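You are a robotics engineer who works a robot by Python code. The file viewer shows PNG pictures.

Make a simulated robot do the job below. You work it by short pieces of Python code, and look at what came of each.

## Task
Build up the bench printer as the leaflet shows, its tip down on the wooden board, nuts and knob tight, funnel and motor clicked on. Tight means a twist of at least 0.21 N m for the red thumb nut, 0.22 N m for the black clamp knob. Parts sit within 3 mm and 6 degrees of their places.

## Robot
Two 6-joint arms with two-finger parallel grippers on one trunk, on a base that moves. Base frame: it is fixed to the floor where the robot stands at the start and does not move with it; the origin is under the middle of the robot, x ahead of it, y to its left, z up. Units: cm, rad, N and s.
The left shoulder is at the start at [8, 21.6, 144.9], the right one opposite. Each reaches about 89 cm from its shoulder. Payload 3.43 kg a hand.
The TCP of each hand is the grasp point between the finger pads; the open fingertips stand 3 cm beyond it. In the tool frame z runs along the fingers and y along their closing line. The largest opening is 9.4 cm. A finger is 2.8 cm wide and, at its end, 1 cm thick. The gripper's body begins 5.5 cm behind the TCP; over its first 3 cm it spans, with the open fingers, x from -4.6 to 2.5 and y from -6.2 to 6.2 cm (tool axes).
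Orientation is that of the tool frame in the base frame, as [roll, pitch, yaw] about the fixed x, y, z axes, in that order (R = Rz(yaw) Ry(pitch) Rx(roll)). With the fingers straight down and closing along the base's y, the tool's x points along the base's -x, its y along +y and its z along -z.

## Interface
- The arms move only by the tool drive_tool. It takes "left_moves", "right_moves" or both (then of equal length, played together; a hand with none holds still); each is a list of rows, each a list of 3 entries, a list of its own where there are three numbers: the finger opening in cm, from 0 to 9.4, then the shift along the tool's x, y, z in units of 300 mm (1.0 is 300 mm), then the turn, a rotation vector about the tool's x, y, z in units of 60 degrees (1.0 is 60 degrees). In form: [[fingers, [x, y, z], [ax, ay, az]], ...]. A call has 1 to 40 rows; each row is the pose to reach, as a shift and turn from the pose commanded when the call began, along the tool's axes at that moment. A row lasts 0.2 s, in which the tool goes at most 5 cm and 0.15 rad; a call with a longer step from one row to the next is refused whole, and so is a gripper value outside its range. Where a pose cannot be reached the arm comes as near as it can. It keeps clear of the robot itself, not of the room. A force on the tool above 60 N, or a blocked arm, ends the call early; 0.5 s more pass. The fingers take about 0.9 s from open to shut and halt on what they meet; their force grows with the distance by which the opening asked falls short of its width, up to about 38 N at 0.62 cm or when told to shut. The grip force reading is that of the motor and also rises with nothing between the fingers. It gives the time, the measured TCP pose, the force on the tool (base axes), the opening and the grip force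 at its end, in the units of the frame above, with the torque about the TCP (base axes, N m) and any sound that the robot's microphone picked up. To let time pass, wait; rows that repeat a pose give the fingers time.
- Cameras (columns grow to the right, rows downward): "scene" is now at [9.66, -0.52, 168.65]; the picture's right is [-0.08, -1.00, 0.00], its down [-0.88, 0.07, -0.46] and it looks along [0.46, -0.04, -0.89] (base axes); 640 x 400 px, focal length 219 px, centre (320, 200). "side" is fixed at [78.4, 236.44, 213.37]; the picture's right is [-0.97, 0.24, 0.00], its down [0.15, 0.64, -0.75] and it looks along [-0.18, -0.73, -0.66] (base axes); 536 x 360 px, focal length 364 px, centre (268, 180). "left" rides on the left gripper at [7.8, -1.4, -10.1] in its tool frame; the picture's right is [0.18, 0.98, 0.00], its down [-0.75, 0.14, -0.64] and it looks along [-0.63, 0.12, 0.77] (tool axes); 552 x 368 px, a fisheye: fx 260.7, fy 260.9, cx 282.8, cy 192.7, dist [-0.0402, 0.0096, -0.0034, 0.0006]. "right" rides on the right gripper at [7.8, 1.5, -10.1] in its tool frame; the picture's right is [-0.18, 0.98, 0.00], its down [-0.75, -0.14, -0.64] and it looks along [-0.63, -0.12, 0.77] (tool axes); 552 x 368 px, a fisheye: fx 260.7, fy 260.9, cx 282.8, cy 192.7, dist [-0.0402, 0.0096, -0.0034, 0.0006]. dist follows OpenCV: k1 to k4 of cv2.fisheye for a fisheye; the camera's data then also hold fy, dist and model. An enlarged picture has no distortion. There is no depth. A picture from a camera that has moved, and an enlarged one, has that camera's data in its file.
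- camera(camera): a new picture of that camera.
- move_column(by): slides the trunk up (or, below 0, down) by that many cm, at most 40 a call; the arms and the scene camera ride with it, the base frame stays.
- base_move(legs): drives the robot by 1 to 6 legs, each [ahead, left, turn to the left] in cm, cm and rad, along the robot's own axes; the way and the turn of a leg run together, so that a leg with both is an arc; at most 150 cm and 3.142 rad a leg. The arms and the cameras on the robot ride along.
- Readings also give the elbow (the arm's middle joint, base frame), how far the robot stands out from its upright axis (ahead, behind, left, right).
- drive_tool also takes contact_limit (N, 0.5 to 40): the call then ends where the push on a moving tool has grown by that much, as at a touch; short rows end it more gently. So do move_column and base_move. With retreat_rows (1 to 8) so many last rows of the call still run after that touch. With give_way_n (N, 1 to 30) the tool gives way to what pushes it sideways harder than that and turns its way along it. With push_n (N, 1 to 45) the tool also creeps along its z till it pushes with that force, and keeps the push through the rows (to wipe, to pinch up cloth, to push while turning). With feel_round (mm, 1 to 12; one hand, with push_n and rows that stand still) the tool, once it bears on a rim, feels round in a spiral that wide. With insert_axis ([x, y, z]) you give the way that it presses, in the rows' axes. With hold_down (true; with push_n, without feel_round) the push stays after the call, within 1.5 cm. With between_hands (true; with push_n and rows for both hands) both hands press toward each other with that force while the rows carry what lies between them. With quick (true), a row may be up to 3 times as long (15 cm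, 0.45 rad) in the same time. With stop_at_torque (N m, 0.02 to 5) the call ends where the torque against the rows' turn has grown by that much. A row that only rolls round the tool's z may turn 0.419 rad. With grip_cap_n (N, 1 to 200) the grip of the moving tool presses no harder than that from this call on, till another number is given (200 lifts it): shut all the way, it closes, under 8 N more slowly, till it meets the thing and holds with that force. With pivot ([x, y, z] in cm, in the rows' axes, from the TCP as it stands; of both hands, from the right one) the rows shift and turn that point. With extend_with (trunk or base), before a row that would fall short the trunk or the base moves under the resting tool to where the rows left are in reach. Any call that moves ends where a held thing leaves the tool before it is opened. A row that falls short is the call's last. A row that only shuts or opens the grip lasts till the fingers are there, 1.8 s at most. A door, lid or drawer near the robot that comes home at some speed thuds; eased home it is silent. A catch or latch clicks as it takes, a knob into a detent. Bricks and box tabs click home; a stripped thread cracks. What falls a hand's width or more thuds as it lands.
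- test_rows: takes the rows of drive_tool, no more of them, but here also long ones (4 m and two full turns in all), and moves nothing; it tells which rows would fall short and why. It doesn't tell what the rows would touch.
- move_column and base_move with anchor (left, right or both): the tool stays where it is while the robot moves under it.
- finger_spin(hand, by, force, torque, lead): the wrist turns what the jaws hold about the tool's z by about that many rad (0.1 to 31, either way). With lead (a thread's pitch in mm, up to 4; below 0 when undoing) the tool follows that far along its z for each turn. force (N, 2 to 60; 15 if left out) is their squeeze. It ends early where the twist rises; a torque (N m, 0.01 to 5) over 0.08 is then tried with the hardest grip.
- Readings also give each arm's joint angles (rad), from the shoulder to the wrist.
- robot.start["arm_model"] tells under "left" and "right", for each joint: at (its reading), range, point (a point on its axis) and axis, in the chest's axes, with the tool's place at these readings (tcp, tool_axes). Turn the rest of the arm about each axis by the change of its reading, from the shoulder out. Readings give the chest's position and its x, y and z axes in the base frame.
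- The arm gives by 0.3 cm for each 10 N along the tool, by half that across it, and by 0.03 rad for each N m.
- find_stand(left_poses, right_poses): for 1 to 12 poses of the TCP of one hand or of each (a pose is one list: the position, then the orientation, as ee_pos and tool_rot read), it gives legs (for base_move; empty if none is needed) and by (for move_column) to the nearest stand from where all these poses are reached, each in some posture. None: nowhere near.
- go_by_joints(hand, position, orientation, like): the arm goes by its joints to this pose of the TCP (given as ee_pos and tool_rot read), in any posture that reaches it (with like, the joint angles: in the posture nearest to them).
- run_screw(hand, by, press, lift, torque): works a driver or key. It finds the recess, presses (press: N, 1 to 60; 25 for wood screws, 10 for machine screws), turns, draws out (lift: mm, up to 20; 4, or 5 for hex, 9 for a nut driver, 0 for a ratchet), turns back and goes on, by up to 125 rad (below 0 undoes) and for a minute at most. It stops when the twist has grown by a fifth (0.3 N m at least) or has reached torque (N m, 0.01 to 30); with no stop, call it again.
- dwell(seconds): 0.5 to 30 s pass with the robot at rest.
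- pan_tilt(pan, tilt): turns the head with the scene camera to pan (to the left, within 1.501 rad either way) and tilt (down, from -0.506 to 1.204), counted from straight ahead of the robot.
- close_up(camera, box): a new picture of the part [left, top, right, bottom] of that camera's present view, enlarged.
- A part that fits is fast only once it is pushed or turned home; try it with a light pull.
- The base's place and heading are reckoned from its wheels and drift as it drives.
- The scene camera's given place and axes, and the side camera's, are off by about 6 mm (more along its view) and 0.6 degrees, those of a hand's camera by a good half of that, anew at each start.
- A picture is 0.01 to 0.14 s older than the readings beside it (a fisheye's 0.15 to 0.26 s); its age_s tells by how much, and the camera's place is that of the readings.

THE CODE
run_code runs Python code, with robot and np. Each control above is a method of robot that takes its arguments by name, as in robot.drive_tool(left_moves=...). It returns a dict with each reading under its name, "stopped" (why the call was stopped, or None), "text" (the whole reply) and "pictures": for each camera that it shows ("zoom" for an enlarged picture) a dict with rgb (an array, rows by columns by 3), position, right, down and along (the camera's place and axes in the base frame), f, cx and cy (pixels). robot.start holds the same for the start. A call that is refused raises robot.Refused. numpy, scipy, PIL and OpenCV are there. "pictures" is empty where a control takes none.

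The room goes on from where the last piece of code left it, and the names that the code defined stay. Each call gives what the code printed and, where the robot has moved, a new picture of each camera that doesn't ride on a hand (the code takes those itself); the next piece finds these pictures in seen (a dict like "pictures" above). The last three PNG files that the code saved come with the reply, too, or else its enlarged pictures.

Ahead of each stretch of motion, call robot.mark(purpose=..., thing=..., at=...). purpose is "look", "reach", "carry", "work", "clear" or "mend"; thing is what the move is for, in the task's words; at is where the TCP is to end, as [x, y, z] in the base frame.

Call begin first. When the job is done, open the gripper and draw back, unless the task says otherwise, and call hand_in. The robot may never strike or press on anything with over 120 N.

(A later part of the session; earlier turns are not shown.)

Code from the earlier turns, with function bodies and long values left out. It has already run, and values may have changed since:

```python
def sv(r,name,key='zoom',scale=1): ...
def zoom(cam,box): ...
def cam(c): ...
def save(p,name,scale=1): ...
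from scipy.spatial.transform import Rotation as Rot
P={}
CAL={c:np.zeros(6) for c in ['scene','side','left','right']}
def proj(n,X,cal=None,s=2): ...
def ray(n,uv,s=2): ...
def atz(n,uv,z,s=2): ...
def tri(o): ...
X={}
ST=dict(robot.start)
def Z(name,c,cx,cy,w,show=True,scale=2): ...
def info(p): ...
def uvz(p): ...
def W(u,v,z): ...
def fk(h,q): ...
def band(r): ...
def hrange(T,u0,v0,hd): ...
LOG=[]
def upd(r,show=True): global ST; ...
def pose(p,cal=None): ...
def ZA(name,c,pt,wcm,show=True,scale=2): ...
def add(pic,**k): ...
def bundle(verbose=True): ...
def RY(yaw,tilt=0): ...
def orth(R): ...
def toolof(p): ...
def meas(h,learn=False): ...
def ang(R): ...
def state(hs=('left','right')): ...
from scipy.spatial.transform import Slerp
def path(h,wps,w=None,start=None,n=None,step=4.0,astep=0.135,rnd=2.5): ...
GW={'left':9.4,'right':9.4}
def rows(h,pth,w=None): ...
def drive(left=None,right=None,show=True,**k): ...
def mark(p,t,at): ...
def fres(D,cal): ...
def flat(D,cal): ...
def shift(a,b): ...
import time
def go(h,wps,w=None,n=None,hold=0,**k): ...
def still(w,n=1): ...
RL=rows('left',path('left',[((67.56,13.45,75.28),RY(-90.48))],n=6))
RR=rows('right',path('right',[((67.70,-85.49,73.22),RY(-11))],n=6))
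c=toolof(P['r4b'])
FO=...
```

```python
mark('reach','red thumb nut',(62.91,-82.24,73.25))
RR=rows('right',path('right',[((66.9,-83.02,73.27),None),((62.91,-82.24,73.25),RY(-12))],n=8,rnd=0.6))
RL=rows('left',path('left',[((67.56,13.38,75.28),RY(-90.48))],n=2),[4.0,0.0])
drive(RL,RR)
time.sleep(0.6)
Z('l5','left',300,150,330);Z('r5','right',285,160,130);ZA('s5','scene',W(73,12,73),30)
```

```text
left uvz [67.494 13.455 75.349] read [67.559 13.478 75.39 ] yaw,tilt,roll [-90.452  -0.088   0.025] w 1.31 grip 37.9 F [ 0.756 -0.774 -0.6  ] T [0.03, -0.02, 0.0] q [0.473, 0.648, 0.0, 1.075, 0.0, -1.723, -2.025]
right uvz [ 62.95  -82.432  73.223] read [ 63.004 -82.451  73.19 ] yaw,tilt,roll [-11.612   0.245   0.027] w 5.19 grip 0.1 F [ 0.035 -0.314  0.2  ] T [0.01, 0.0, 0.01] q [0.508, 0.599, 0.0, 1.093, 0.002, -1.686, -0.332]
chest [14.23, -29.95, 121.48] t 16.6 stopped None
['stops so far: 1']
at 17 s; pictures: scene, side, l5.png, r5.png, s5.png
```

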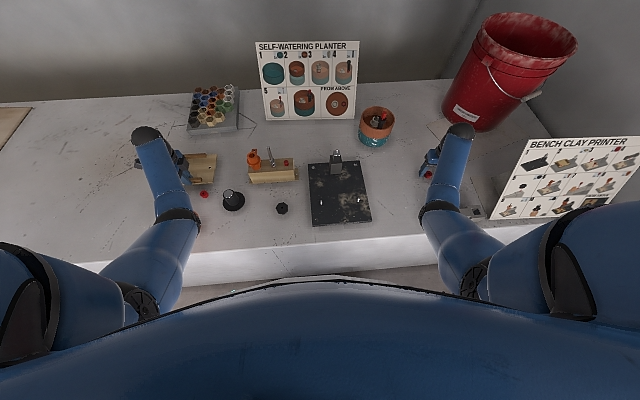

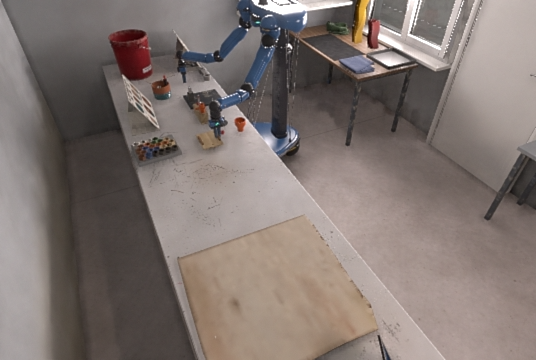

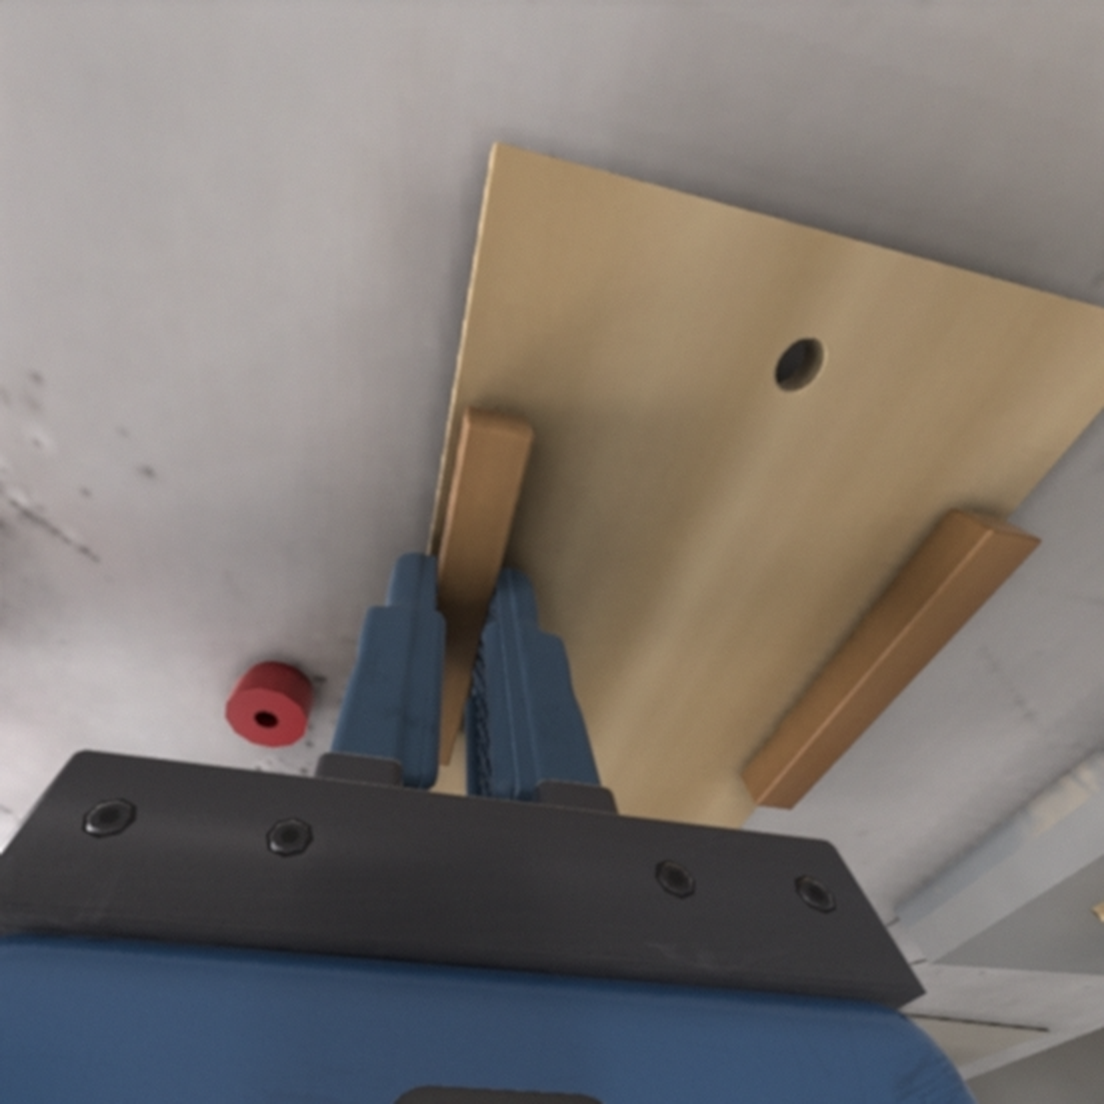

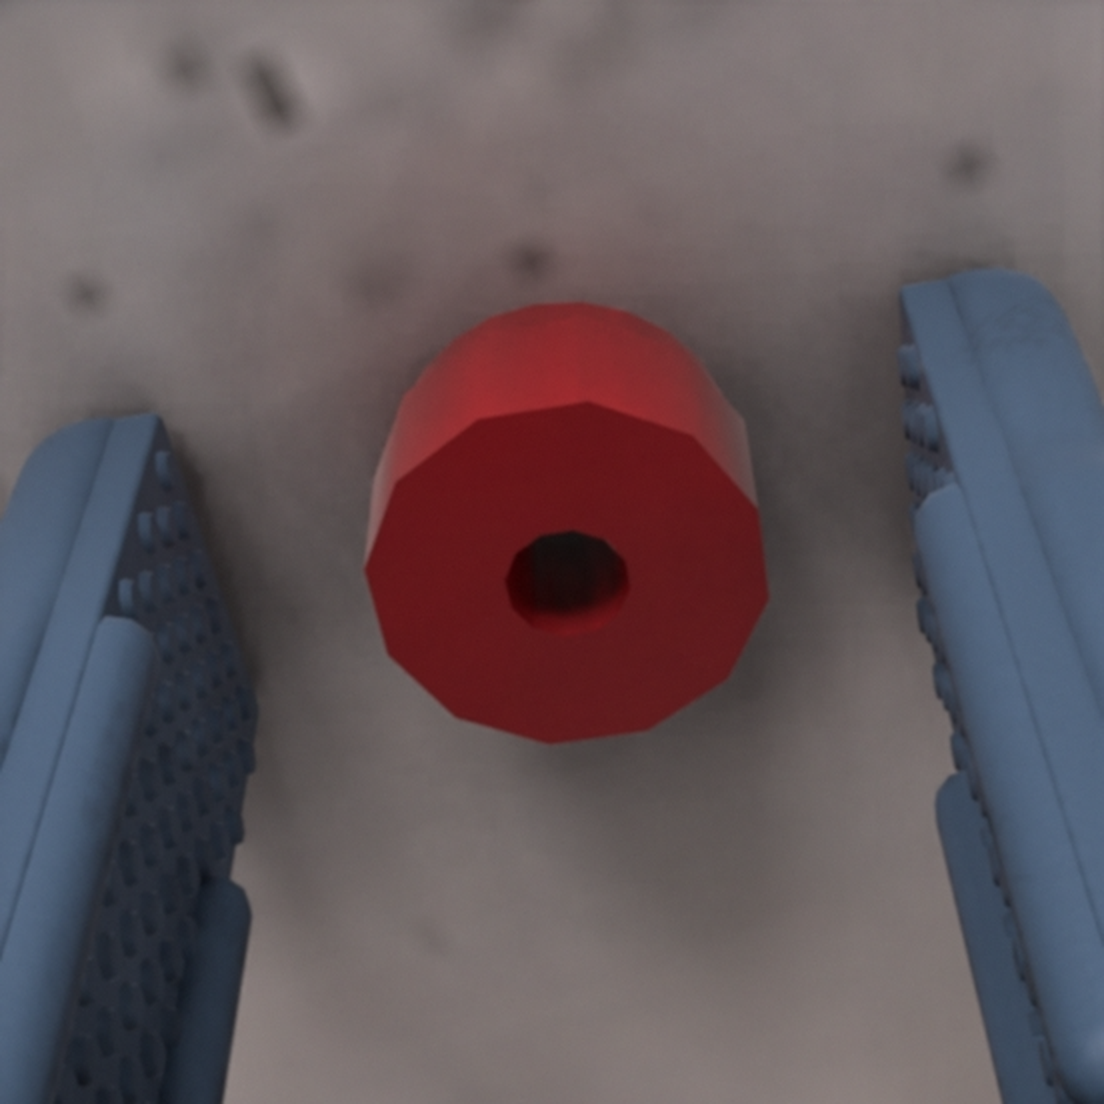

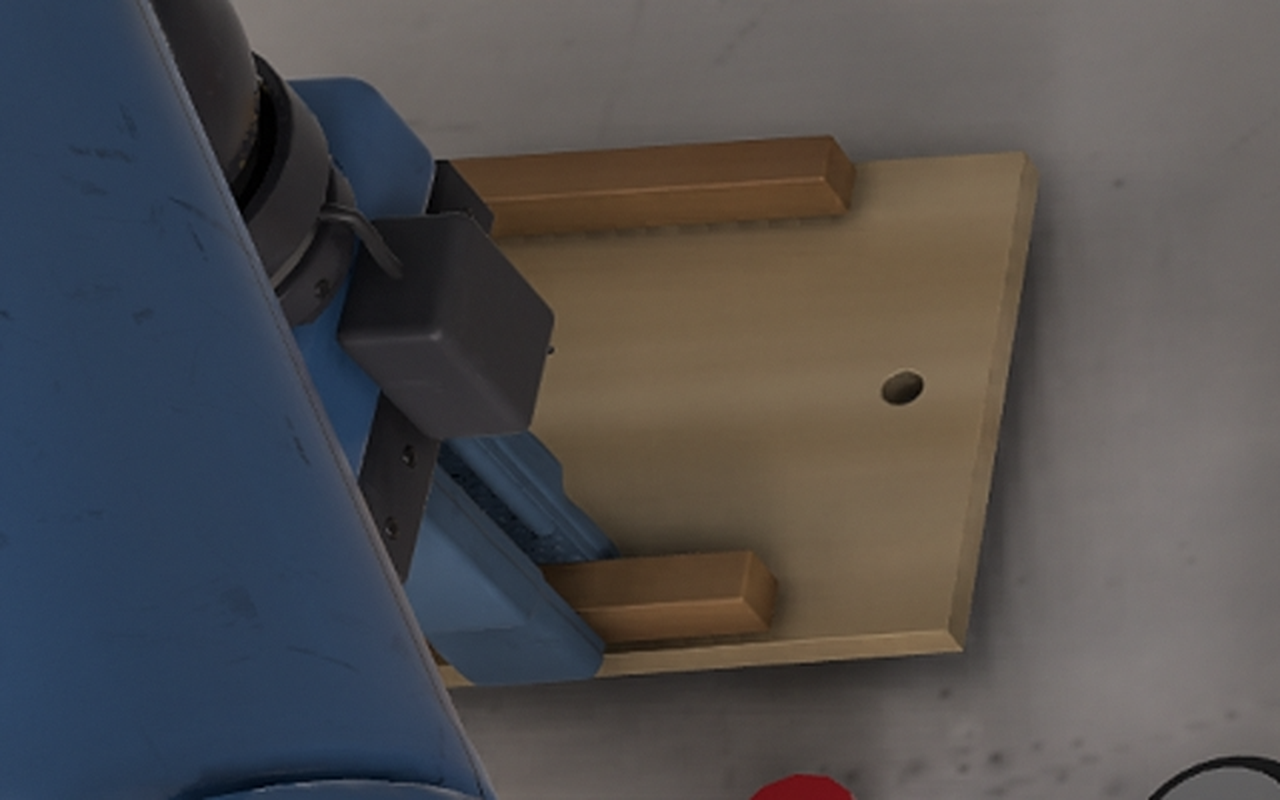

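```python
def intool(n,uv,zt):
    c,R=toolof(P[n]);o,d=ray(n,uv);o=(o-c)@R;d=d@R;return o+d*(zt-o[2])/d[2]
print(uvz(atz('r5',(567.5,584),71.55)),intool('r5',(567.5,584),73.22-71.55))
for n,uv in dict(t1=(271,93),t4=(530,260),t5=(85,292),t6=(969,162)).items(): print(n,uvz(atz('r5',uv,X[n][2])-X[n]))
print(uvz(atz('l5',(266,718),X['nutL'][2])-X['nutL']),uvz(atz('l5',(802,364.5),72.11)),uvz(atz('s5',(902.5,388),72.11)))
print(LOG[-1]['text'])
```

```text
[ 62.75  -82.265  71.55 ] [0.237 0.123 1.67 ]
t1 [-0.209 -0.033  0.   ]
t4 [-0.205 -0.018  0.   ]
t5 [-0.213 -0.03   0.   ]
t6 [-0.223  0.008  0.   ]
[-0.06  -0.094  0.   ] [73.652 20.369 72.11 ] [73.463  6.402 72.11 ]
clock: 16.6
left_ee_pos: [63.28, 27.23, 75.39]
left_tool_rot: [-3.141, -0.001, 1.771]
left_contact_force: [0.9, -0.6, -0.6]
left_ft_torque: [0.03, -0.02, 0.0]
left_gripper_width: 1.31
left_finger_force: 37.9
left_joint angles: [0.473, 0.648, 0.0, 1.075, 0.0, -1.723, -2.025]
left_elbow: [38.0, 7.62, 95.11]
right_ee_pos: [78.77, -67.55, 73.19]
right_tool_rot: [3.141, 0.006, -3.135]
right_contact_force: [0.1, -0.3, 0.2]
right_ft_torque: [0.01, 0.0, 0.01]
right_gripper_width: 5.19
right_finger_force: 0.1
right_joint angles: [0.508, 0.599, 0.0, 1.093, 0.002, -1.686, -0.332]
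right_elbow: [48.13, -57.35, 93.65]
left joints allow a turn about the tool's z of: [0.873, -4.887]
right joints allow a turn about the tool's z of: [3.316, -2.618]
trunk travel left (down, up): [-54.5, 29.5]
robot x, y, heading: [14.48, -30.07, 0.184]
stands out: [63.7, 38.2, 57.8, 53.7]
chest position: [14.23, -29.95, 121.48]
chest axes: [[0.9834, 0.1814, -0.0003], [-0.1814, 0.9834, -0.0001], [0.0003, 0.0001, 1.0]]
head pan, tilt: [-0.079, 1.091]
stops so far: 1
at 17 s; pictures: none, as the robot has not moved
```

```python
def trow(w,xyz=(0,0,0),rot=(0,0,0)): return [float(w),[float(a)/30 for a in xyz],[float(a)/60 for a in rot]]
mark('reach','red thumb nut',(62.75,-82.27,73.22))
drive(right=[trow(4.2,(0.24,0.12,0)),trow(3.4,(0.24,0.12,0)),trow(0,(0.24,0.12,0))])
Z('r6','right',285,160,130)
```

```text
right uvz [ 62.797 -82.328  73.272] read [ 62.804 -82.286  73.06 ] yaw,tilt,roll [-11.589   0.295  -0.053] w 2.57 grip 38.1 F [-0.768 -0.246  0.5  ] T [0.01, 0.01, -0.02] q [0.506, 0.592, 0.0, 1.103, 0.0, -1.691, -0.33]
chest [14.22, -29.94, 121.48] t 17.7 stopped None
['stops so far: 1']
at 18 s; pictures: scene, side, r6.png
```

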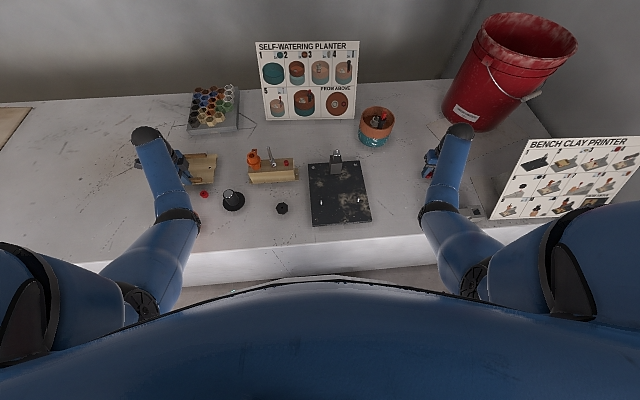

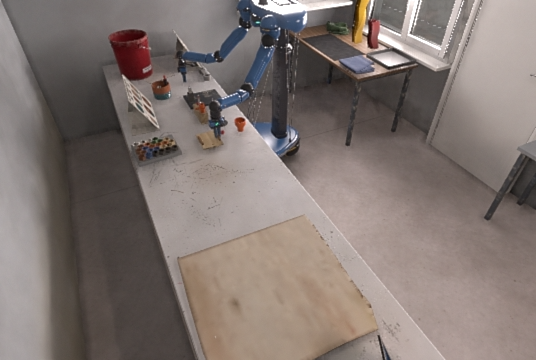

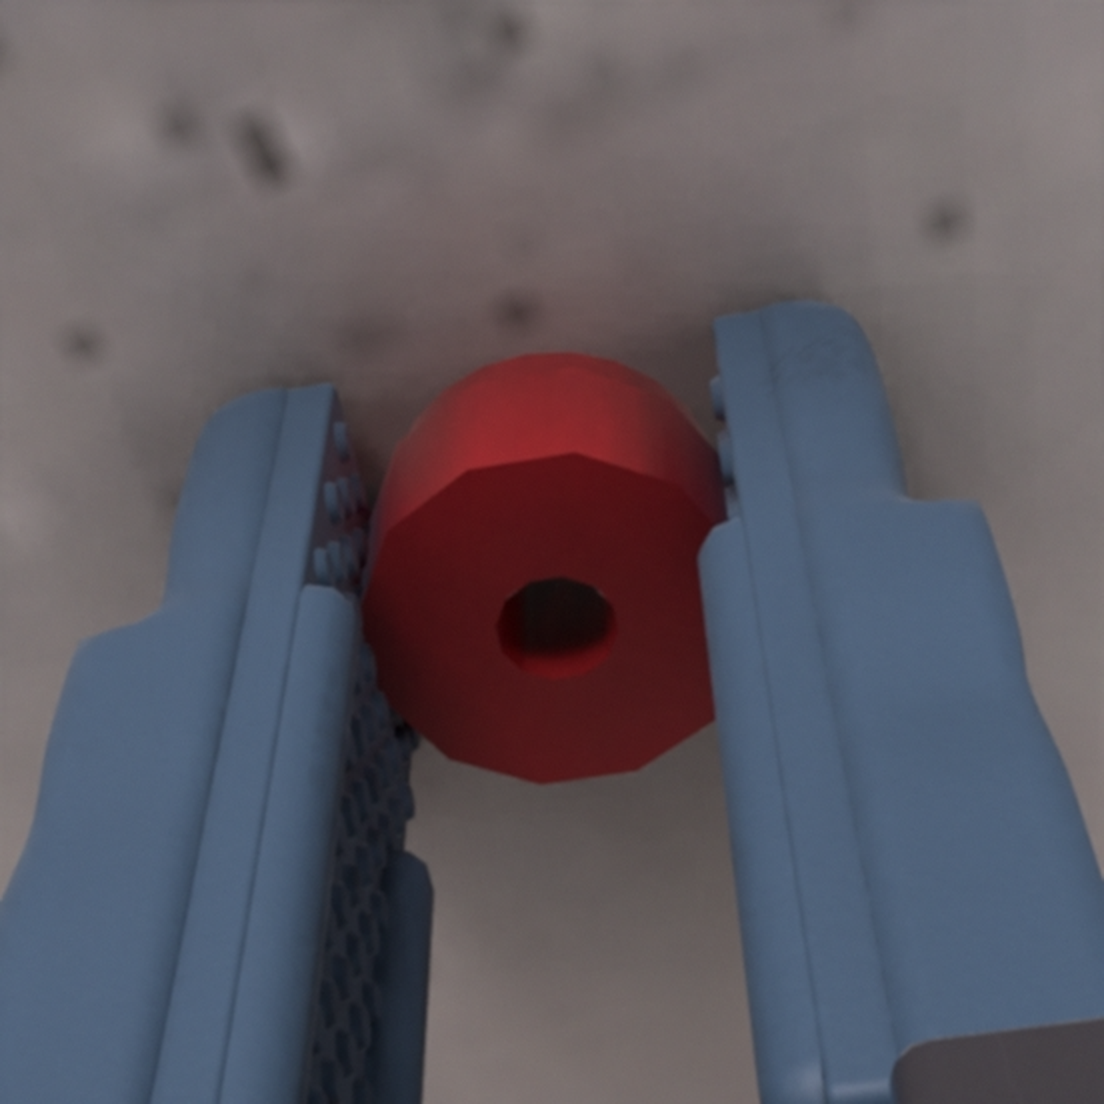

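```python
print(intool('r6',(557,628),1.68))
for n,uv in dict(t1=(260,150),t4=(516,312),t5=(81,343),t6=(945,219)).items(): print(n,uvz(atz('r6',uv,X[n][2])-X[n]))
mark('carry','wooden board',(67.5,13.45,86.3))
upd(robot.move_column(by=11),False);state()
Z('l7','left',300,150,330);ZA('d7','side',W(73,13,80),34);ZA('s7','scene',W(73,12,82),30)
```

```text
[-0.117 -0.013  1.68 ]
t1 [-0.025 -0.193  0.   ]
t4 [-0.008 -0.17   0.   ]
t5 [-0.009 -0.181  0.   ]
t6 [-0.021 -0.148  0.   ]
left uvz [67.579 13.634 86.282] read [67.574 13.455 86.14 ] yaw,tilt,roll [-90.427   0.042  -0.156] w 1.31 grip 38.2 F [-0.67  -0.267 -1.5  ] T [-0.07, 0.05, -0.01] q [0.473, 0.649, 0.0, 1.07, 0.0, -1.723, -2.025]
right uvz [ 62.808 -82.092  84.091] read [ 62.818 -82.125  84.08 ] yaw,tilt,roll [-11.648   0.086   0.014] w 2.57 grip 38.2 F [-0.67  -0.267  0.2  ] T [0.02, 0.01, 0.02] q [0.506, 0.59, 0.0, 1.107, 0.0, -1.695, -0.33]
chest [14.36, -29.92, 132.27] t 19.5 stopped None
['stops so far: 1']
at 20 s; pictures: scene, side, l7.png, d7.png, s7.png
```

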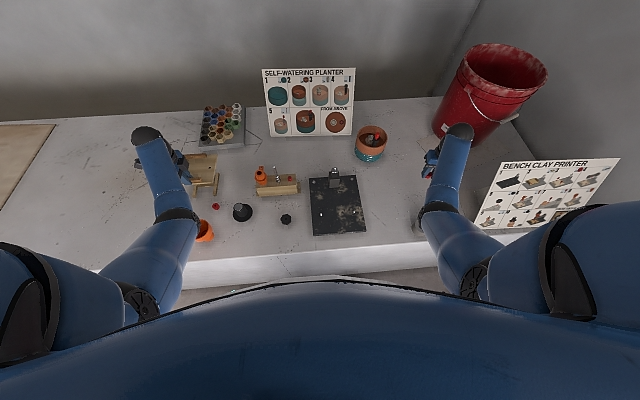

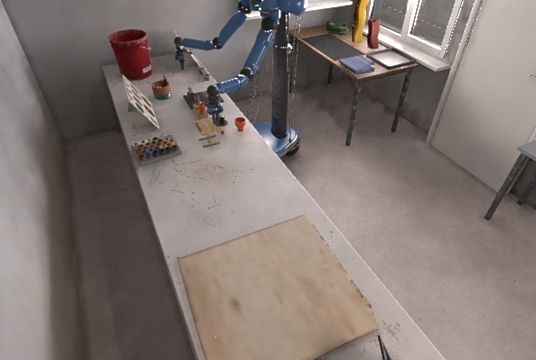

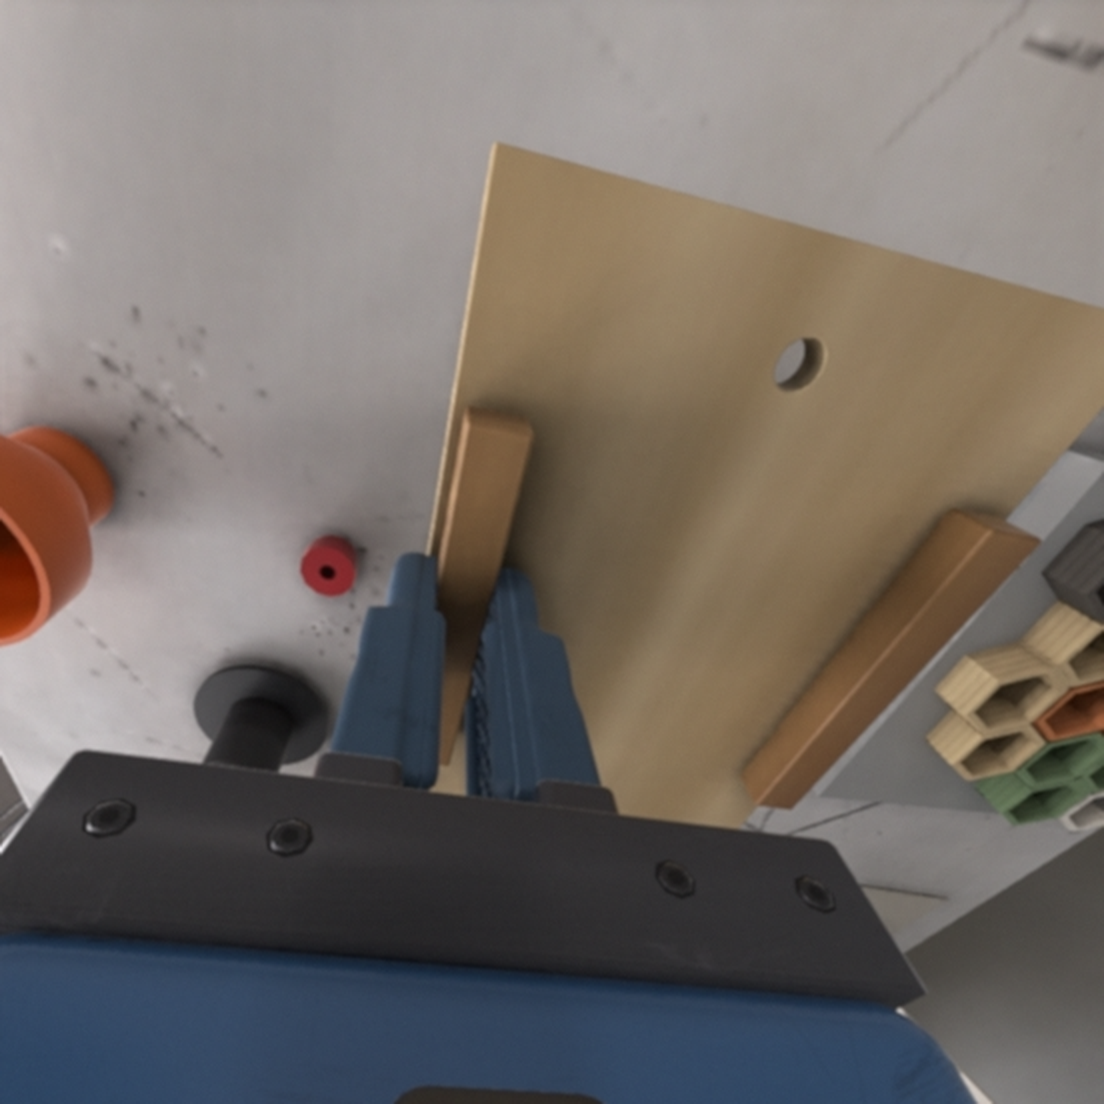

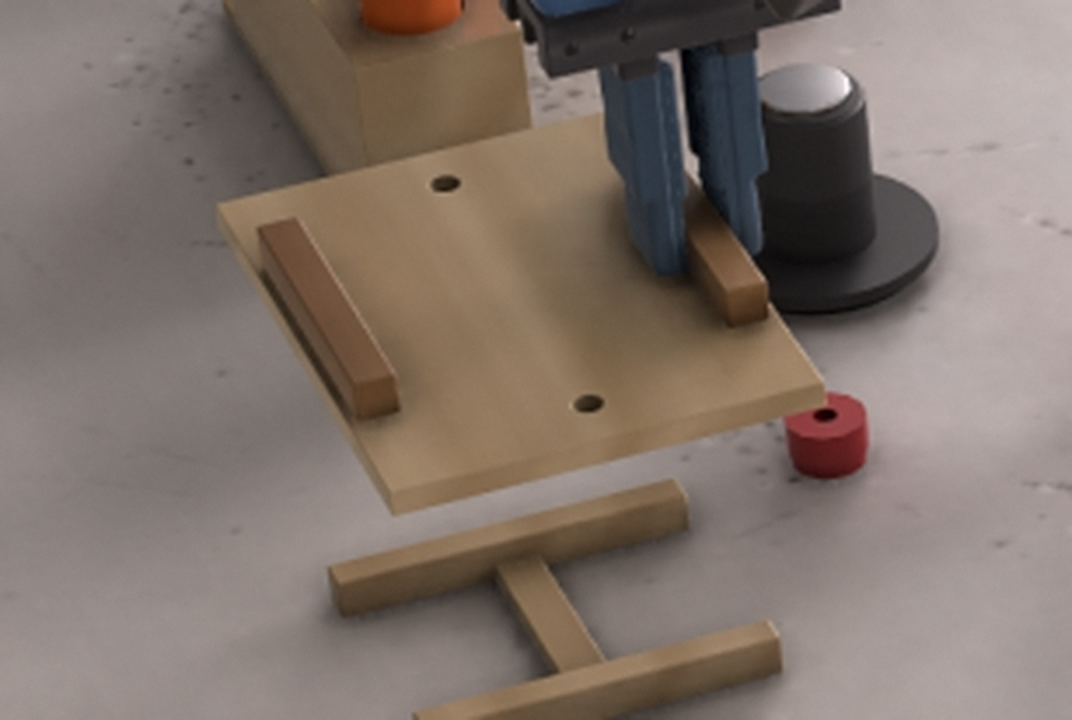

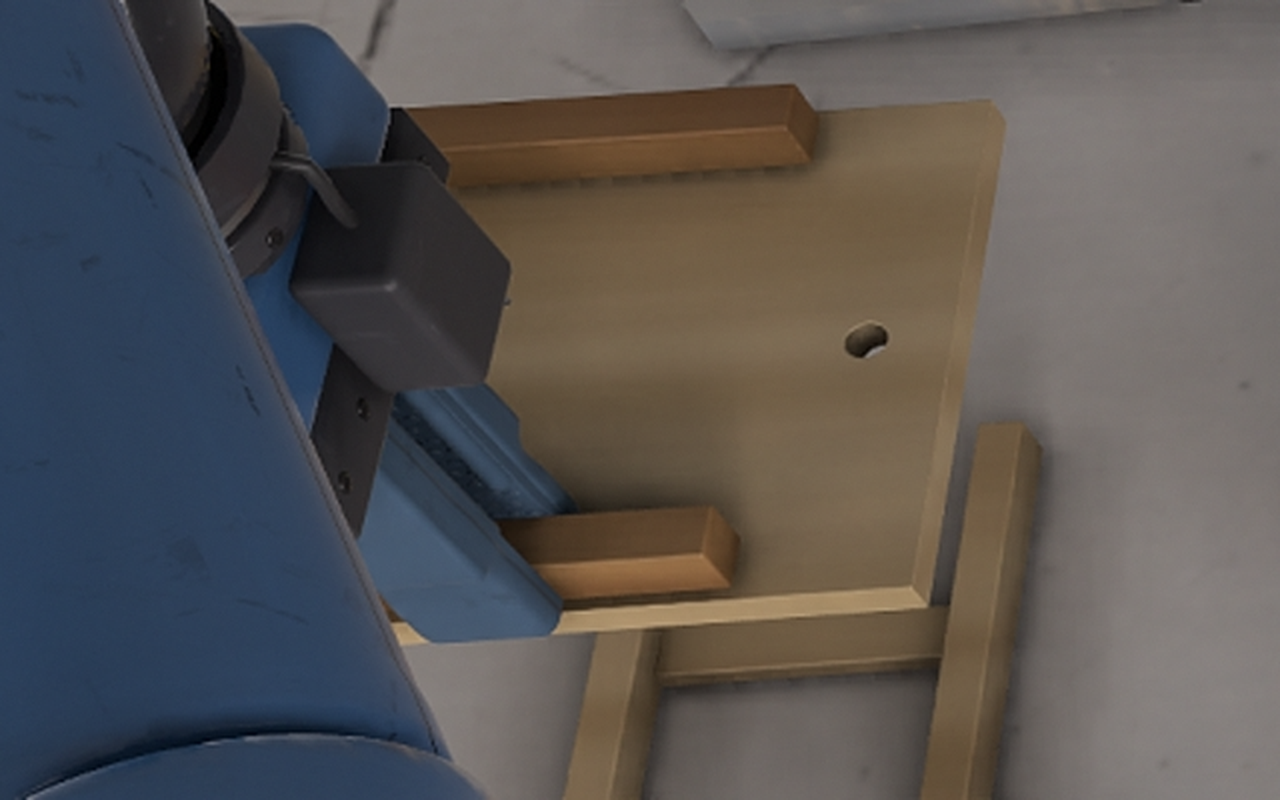

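```python
def fused(h):
    p=cam(h);p['cam']=h;c1,R1=toolof(p)
    c2=np.array(ST[h+'_ee_pos']);R2=Rot.from_euler('xyz',ST[h+'_tool_rot']).as_matrix()
    return (c1+c2)/2,Rot.from_matrix([R1,R2]).mean().as_matrix()
CMD={h:fused(h) for h in('left','right')}
def meas(h,learn=False): return CMD[h]
def blend(h,g):
    c,R=CMD[h];c2,R2=fused(h)
    if np.linalg.norm(c2-c)>0.45: g=1
    CMD[h]=(c+g*(c2-c),R@Rot.from_rotvec(g*Rot.from_matrix(R.T@R2).as_rotvec()).as_matrix())
def state(hs=('left','right')):
    for h in hs:
        c,R=CMD[h];c2,R2=fused(h)
        print(h,'est',uvz(c),ang(R),'| read',uvz(c2),ang(R2),'\n   w',ST[h+'_gripper_width'],'grip',ST[h+'_finger_force'],'F',uvz(np.array(ST[h+'_contact_force'])),'T',uvz(np.array(ST[h+'_ft_torque'])),'q',ST[h+'_joint angles'])
    print('chest',ST['chest position'],'t',ST['clock'],'stopped',ST['stopped'])
    print(ST['text'].split('head pan, tilt')[-1].split('\n')[1:],[l for l in ST['text'].split('\n') if 'sound' in l or 'heard' in l or 'mean' in l])
def drive(left=None,right=None,show=True,**k):
    a={}
    if left is not None and right is not None:
        n=max(len(left),len(right));left=left+[left[-1]]*(n-len(left));right=right+[right[-1]]*(n-len(right))
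    if left is not None: a['left_moves']=left
    if right is not None: a['right_moves']=right
    r=upd(robot.drive_tool(**a,**k),False)
    for h,m in(('left',left),('right',right)):
        if m is not None:
            GW[h]=m[-1][0];c,R=CMD[h]
            CMD[h]=(c+R@np.array(m[-1][1])*30,R@Rot.from_rotvec(np.array(m[-1][2])*np.pi/3).as_matrix())
            big=np.linalg.norm(m[-1][1])*30>12
            blend(h,1 if (r['stopped'] or 'push_n' in k or 'give_way_n' in k) else (0.5 if big else 0.25))
    if show: state([h for h,m in(('left',left),('right',right)) if m is not None])
    return r
def column(by,**k):
    upd(robot.move_column(by=by,**k),False)
    for h in CMD:
        if k.get('anchor') not in(h,'both'): CMD[h]=(CMD[h][0]+[0,0,by],CMD[h][1])
        blend(h,0.3)
    state()
def path(h,wps,start=None,n=None,step=4.0,astep=0.135,rnd=2.5):
    "wps: list of (uvz, R or None); rounded corners, eased start and a soft landing"
    c,R=start or meas(h)
    ps=[c];Rs=[R]
    for p,Q in wps: ps.append(W(*p));Rs.append(Q)
    ps=np.array(ps);d=np.linalg.norm(np.diff(ps,axis=0),axis=1)+1e-4;s=np.r_[0,np.cumsum(d)]
    if Rs[-1] is None: Rs[-1]=[q for q in Rs if q is not None][-1]
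    k=[i for i,q in enumerate(Rs) if q is not None];Ra=Slerp(s[k],Rot.from_matrix([Rs[i] for i in k]))(s)
    da=(Ra[:-1].inv()*Ra[1:]).magnitude();cost=np.maximum(d/step,da/astep);s=np.r_[0,np.cumsum(cost)]
    sl=Slerp(s,Ra);L=s[-1]
    def prof(n):
        up=[.3,.65]+[1]*n;dn=[.03,.17,.42,.72]+[1]*n
        return np.minimum(up[:n],dn[:n][::-1])
    n0=3
    while prof(n0).sum()<L: n0+=1
    n=max(n or 0,n0);v=prof(n);t=np.cumsum(v)/v.sum()*L
    out=[]
    for x in t:
        x=min(x,L);hw=min(rnd/step,x,L-x);xs=np.linspace(x-hw,x+hw,15)
        out.append((np.array([np.interp(xs,s,ps[:,j]).mean() for j in range(3)]),sl(x).as_matrix()))
    return (c,R),out
hl=intool('l7',(802,364),3.2);print('hole in tool',hl,intool('l7',(496,142),3.2),intool('l7',(431,555),3.2))
c,R=toolof(P['l7']);print((tri(dict(s7=(866.5,340),d7=(445,183.5)))-c)@R,(tri(dict(l7=(802,364),d7=(588,403.5)))-c)@R)
tg=(53.41-hl[1],-37.36-hl[0],78.5)
pl=path('left',[((54,8,86.2),None),((48.5,-3,85),None),((48,-16,84.2),None),((tg[0],-36,80.5),None),(tg,RY(-90.1))],rnd=4)
pr=path('right',[((57,-65.5,81),RY(0))],n=len(pl[1])-4)
RL,RR=rows('left',pl),rows('right',pr);print(tg,len(RL))
t=robot.test_rows(left_moves=RL,right_moves=RR+[RR[-1]]*4)['text'];print(t)
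if t.startswith('every'):
    mark('carry','wooden board',(tg[0],tg[1],75.3));drive(RL,RR)
    ZA('r8','right',W(53.4,-51.35,74.5),10);ZA('l8','left',W(53.4,-37.35,74.5),12);ZA('s8','scene',W(55,-44.35,74.5),30)
```

```text
hole in tool [6.967 6.067 3.2  ] [ 8.932 -0.973  3.2  ] [ 1.273 -0.916  3.2  ]
[-7.154  5.97   3.296] [6.987 6.026 3.195]
(np.float64(47.34339795669353), np.float64(-44.3272868309758), 78.5) 21
every row is in reach
left est [ 47.332 -44.328  78.501] [-90.272  -0.032  -0.036] | read [ 47.321 -44.33   78.503] [-90.444  -0.065  -0.071] 
   w 1.31 grip 37.7 F [ 0.593  0.385 -1.7  ] T [-0.013  0.084  0.01 ] q [-0.794, 0.279, 0.0, 1.422, 0.002, -1.703, -0.757]
right est [ 57.064 -65.578  81.022] [-0.091 -0.113  0.144] | read [ 57.128 -65.657  81.044] [-0.182 -0.226  0.288] 
   w 2.57 grip 38.2 F [-0.329  0.377 -0.4  ] T [-0.017  0.014 -0.01 ] q [0.244, 0.229, 0.0, 1.574, 0.003, -1.808, -0.267]
chest [14.33, -29.97, 132.27] t 24.0 stopped None
['stops so far: 1'] []
at 24 s; pictures: scene, side, r8.png, l8.png, s8.png
```

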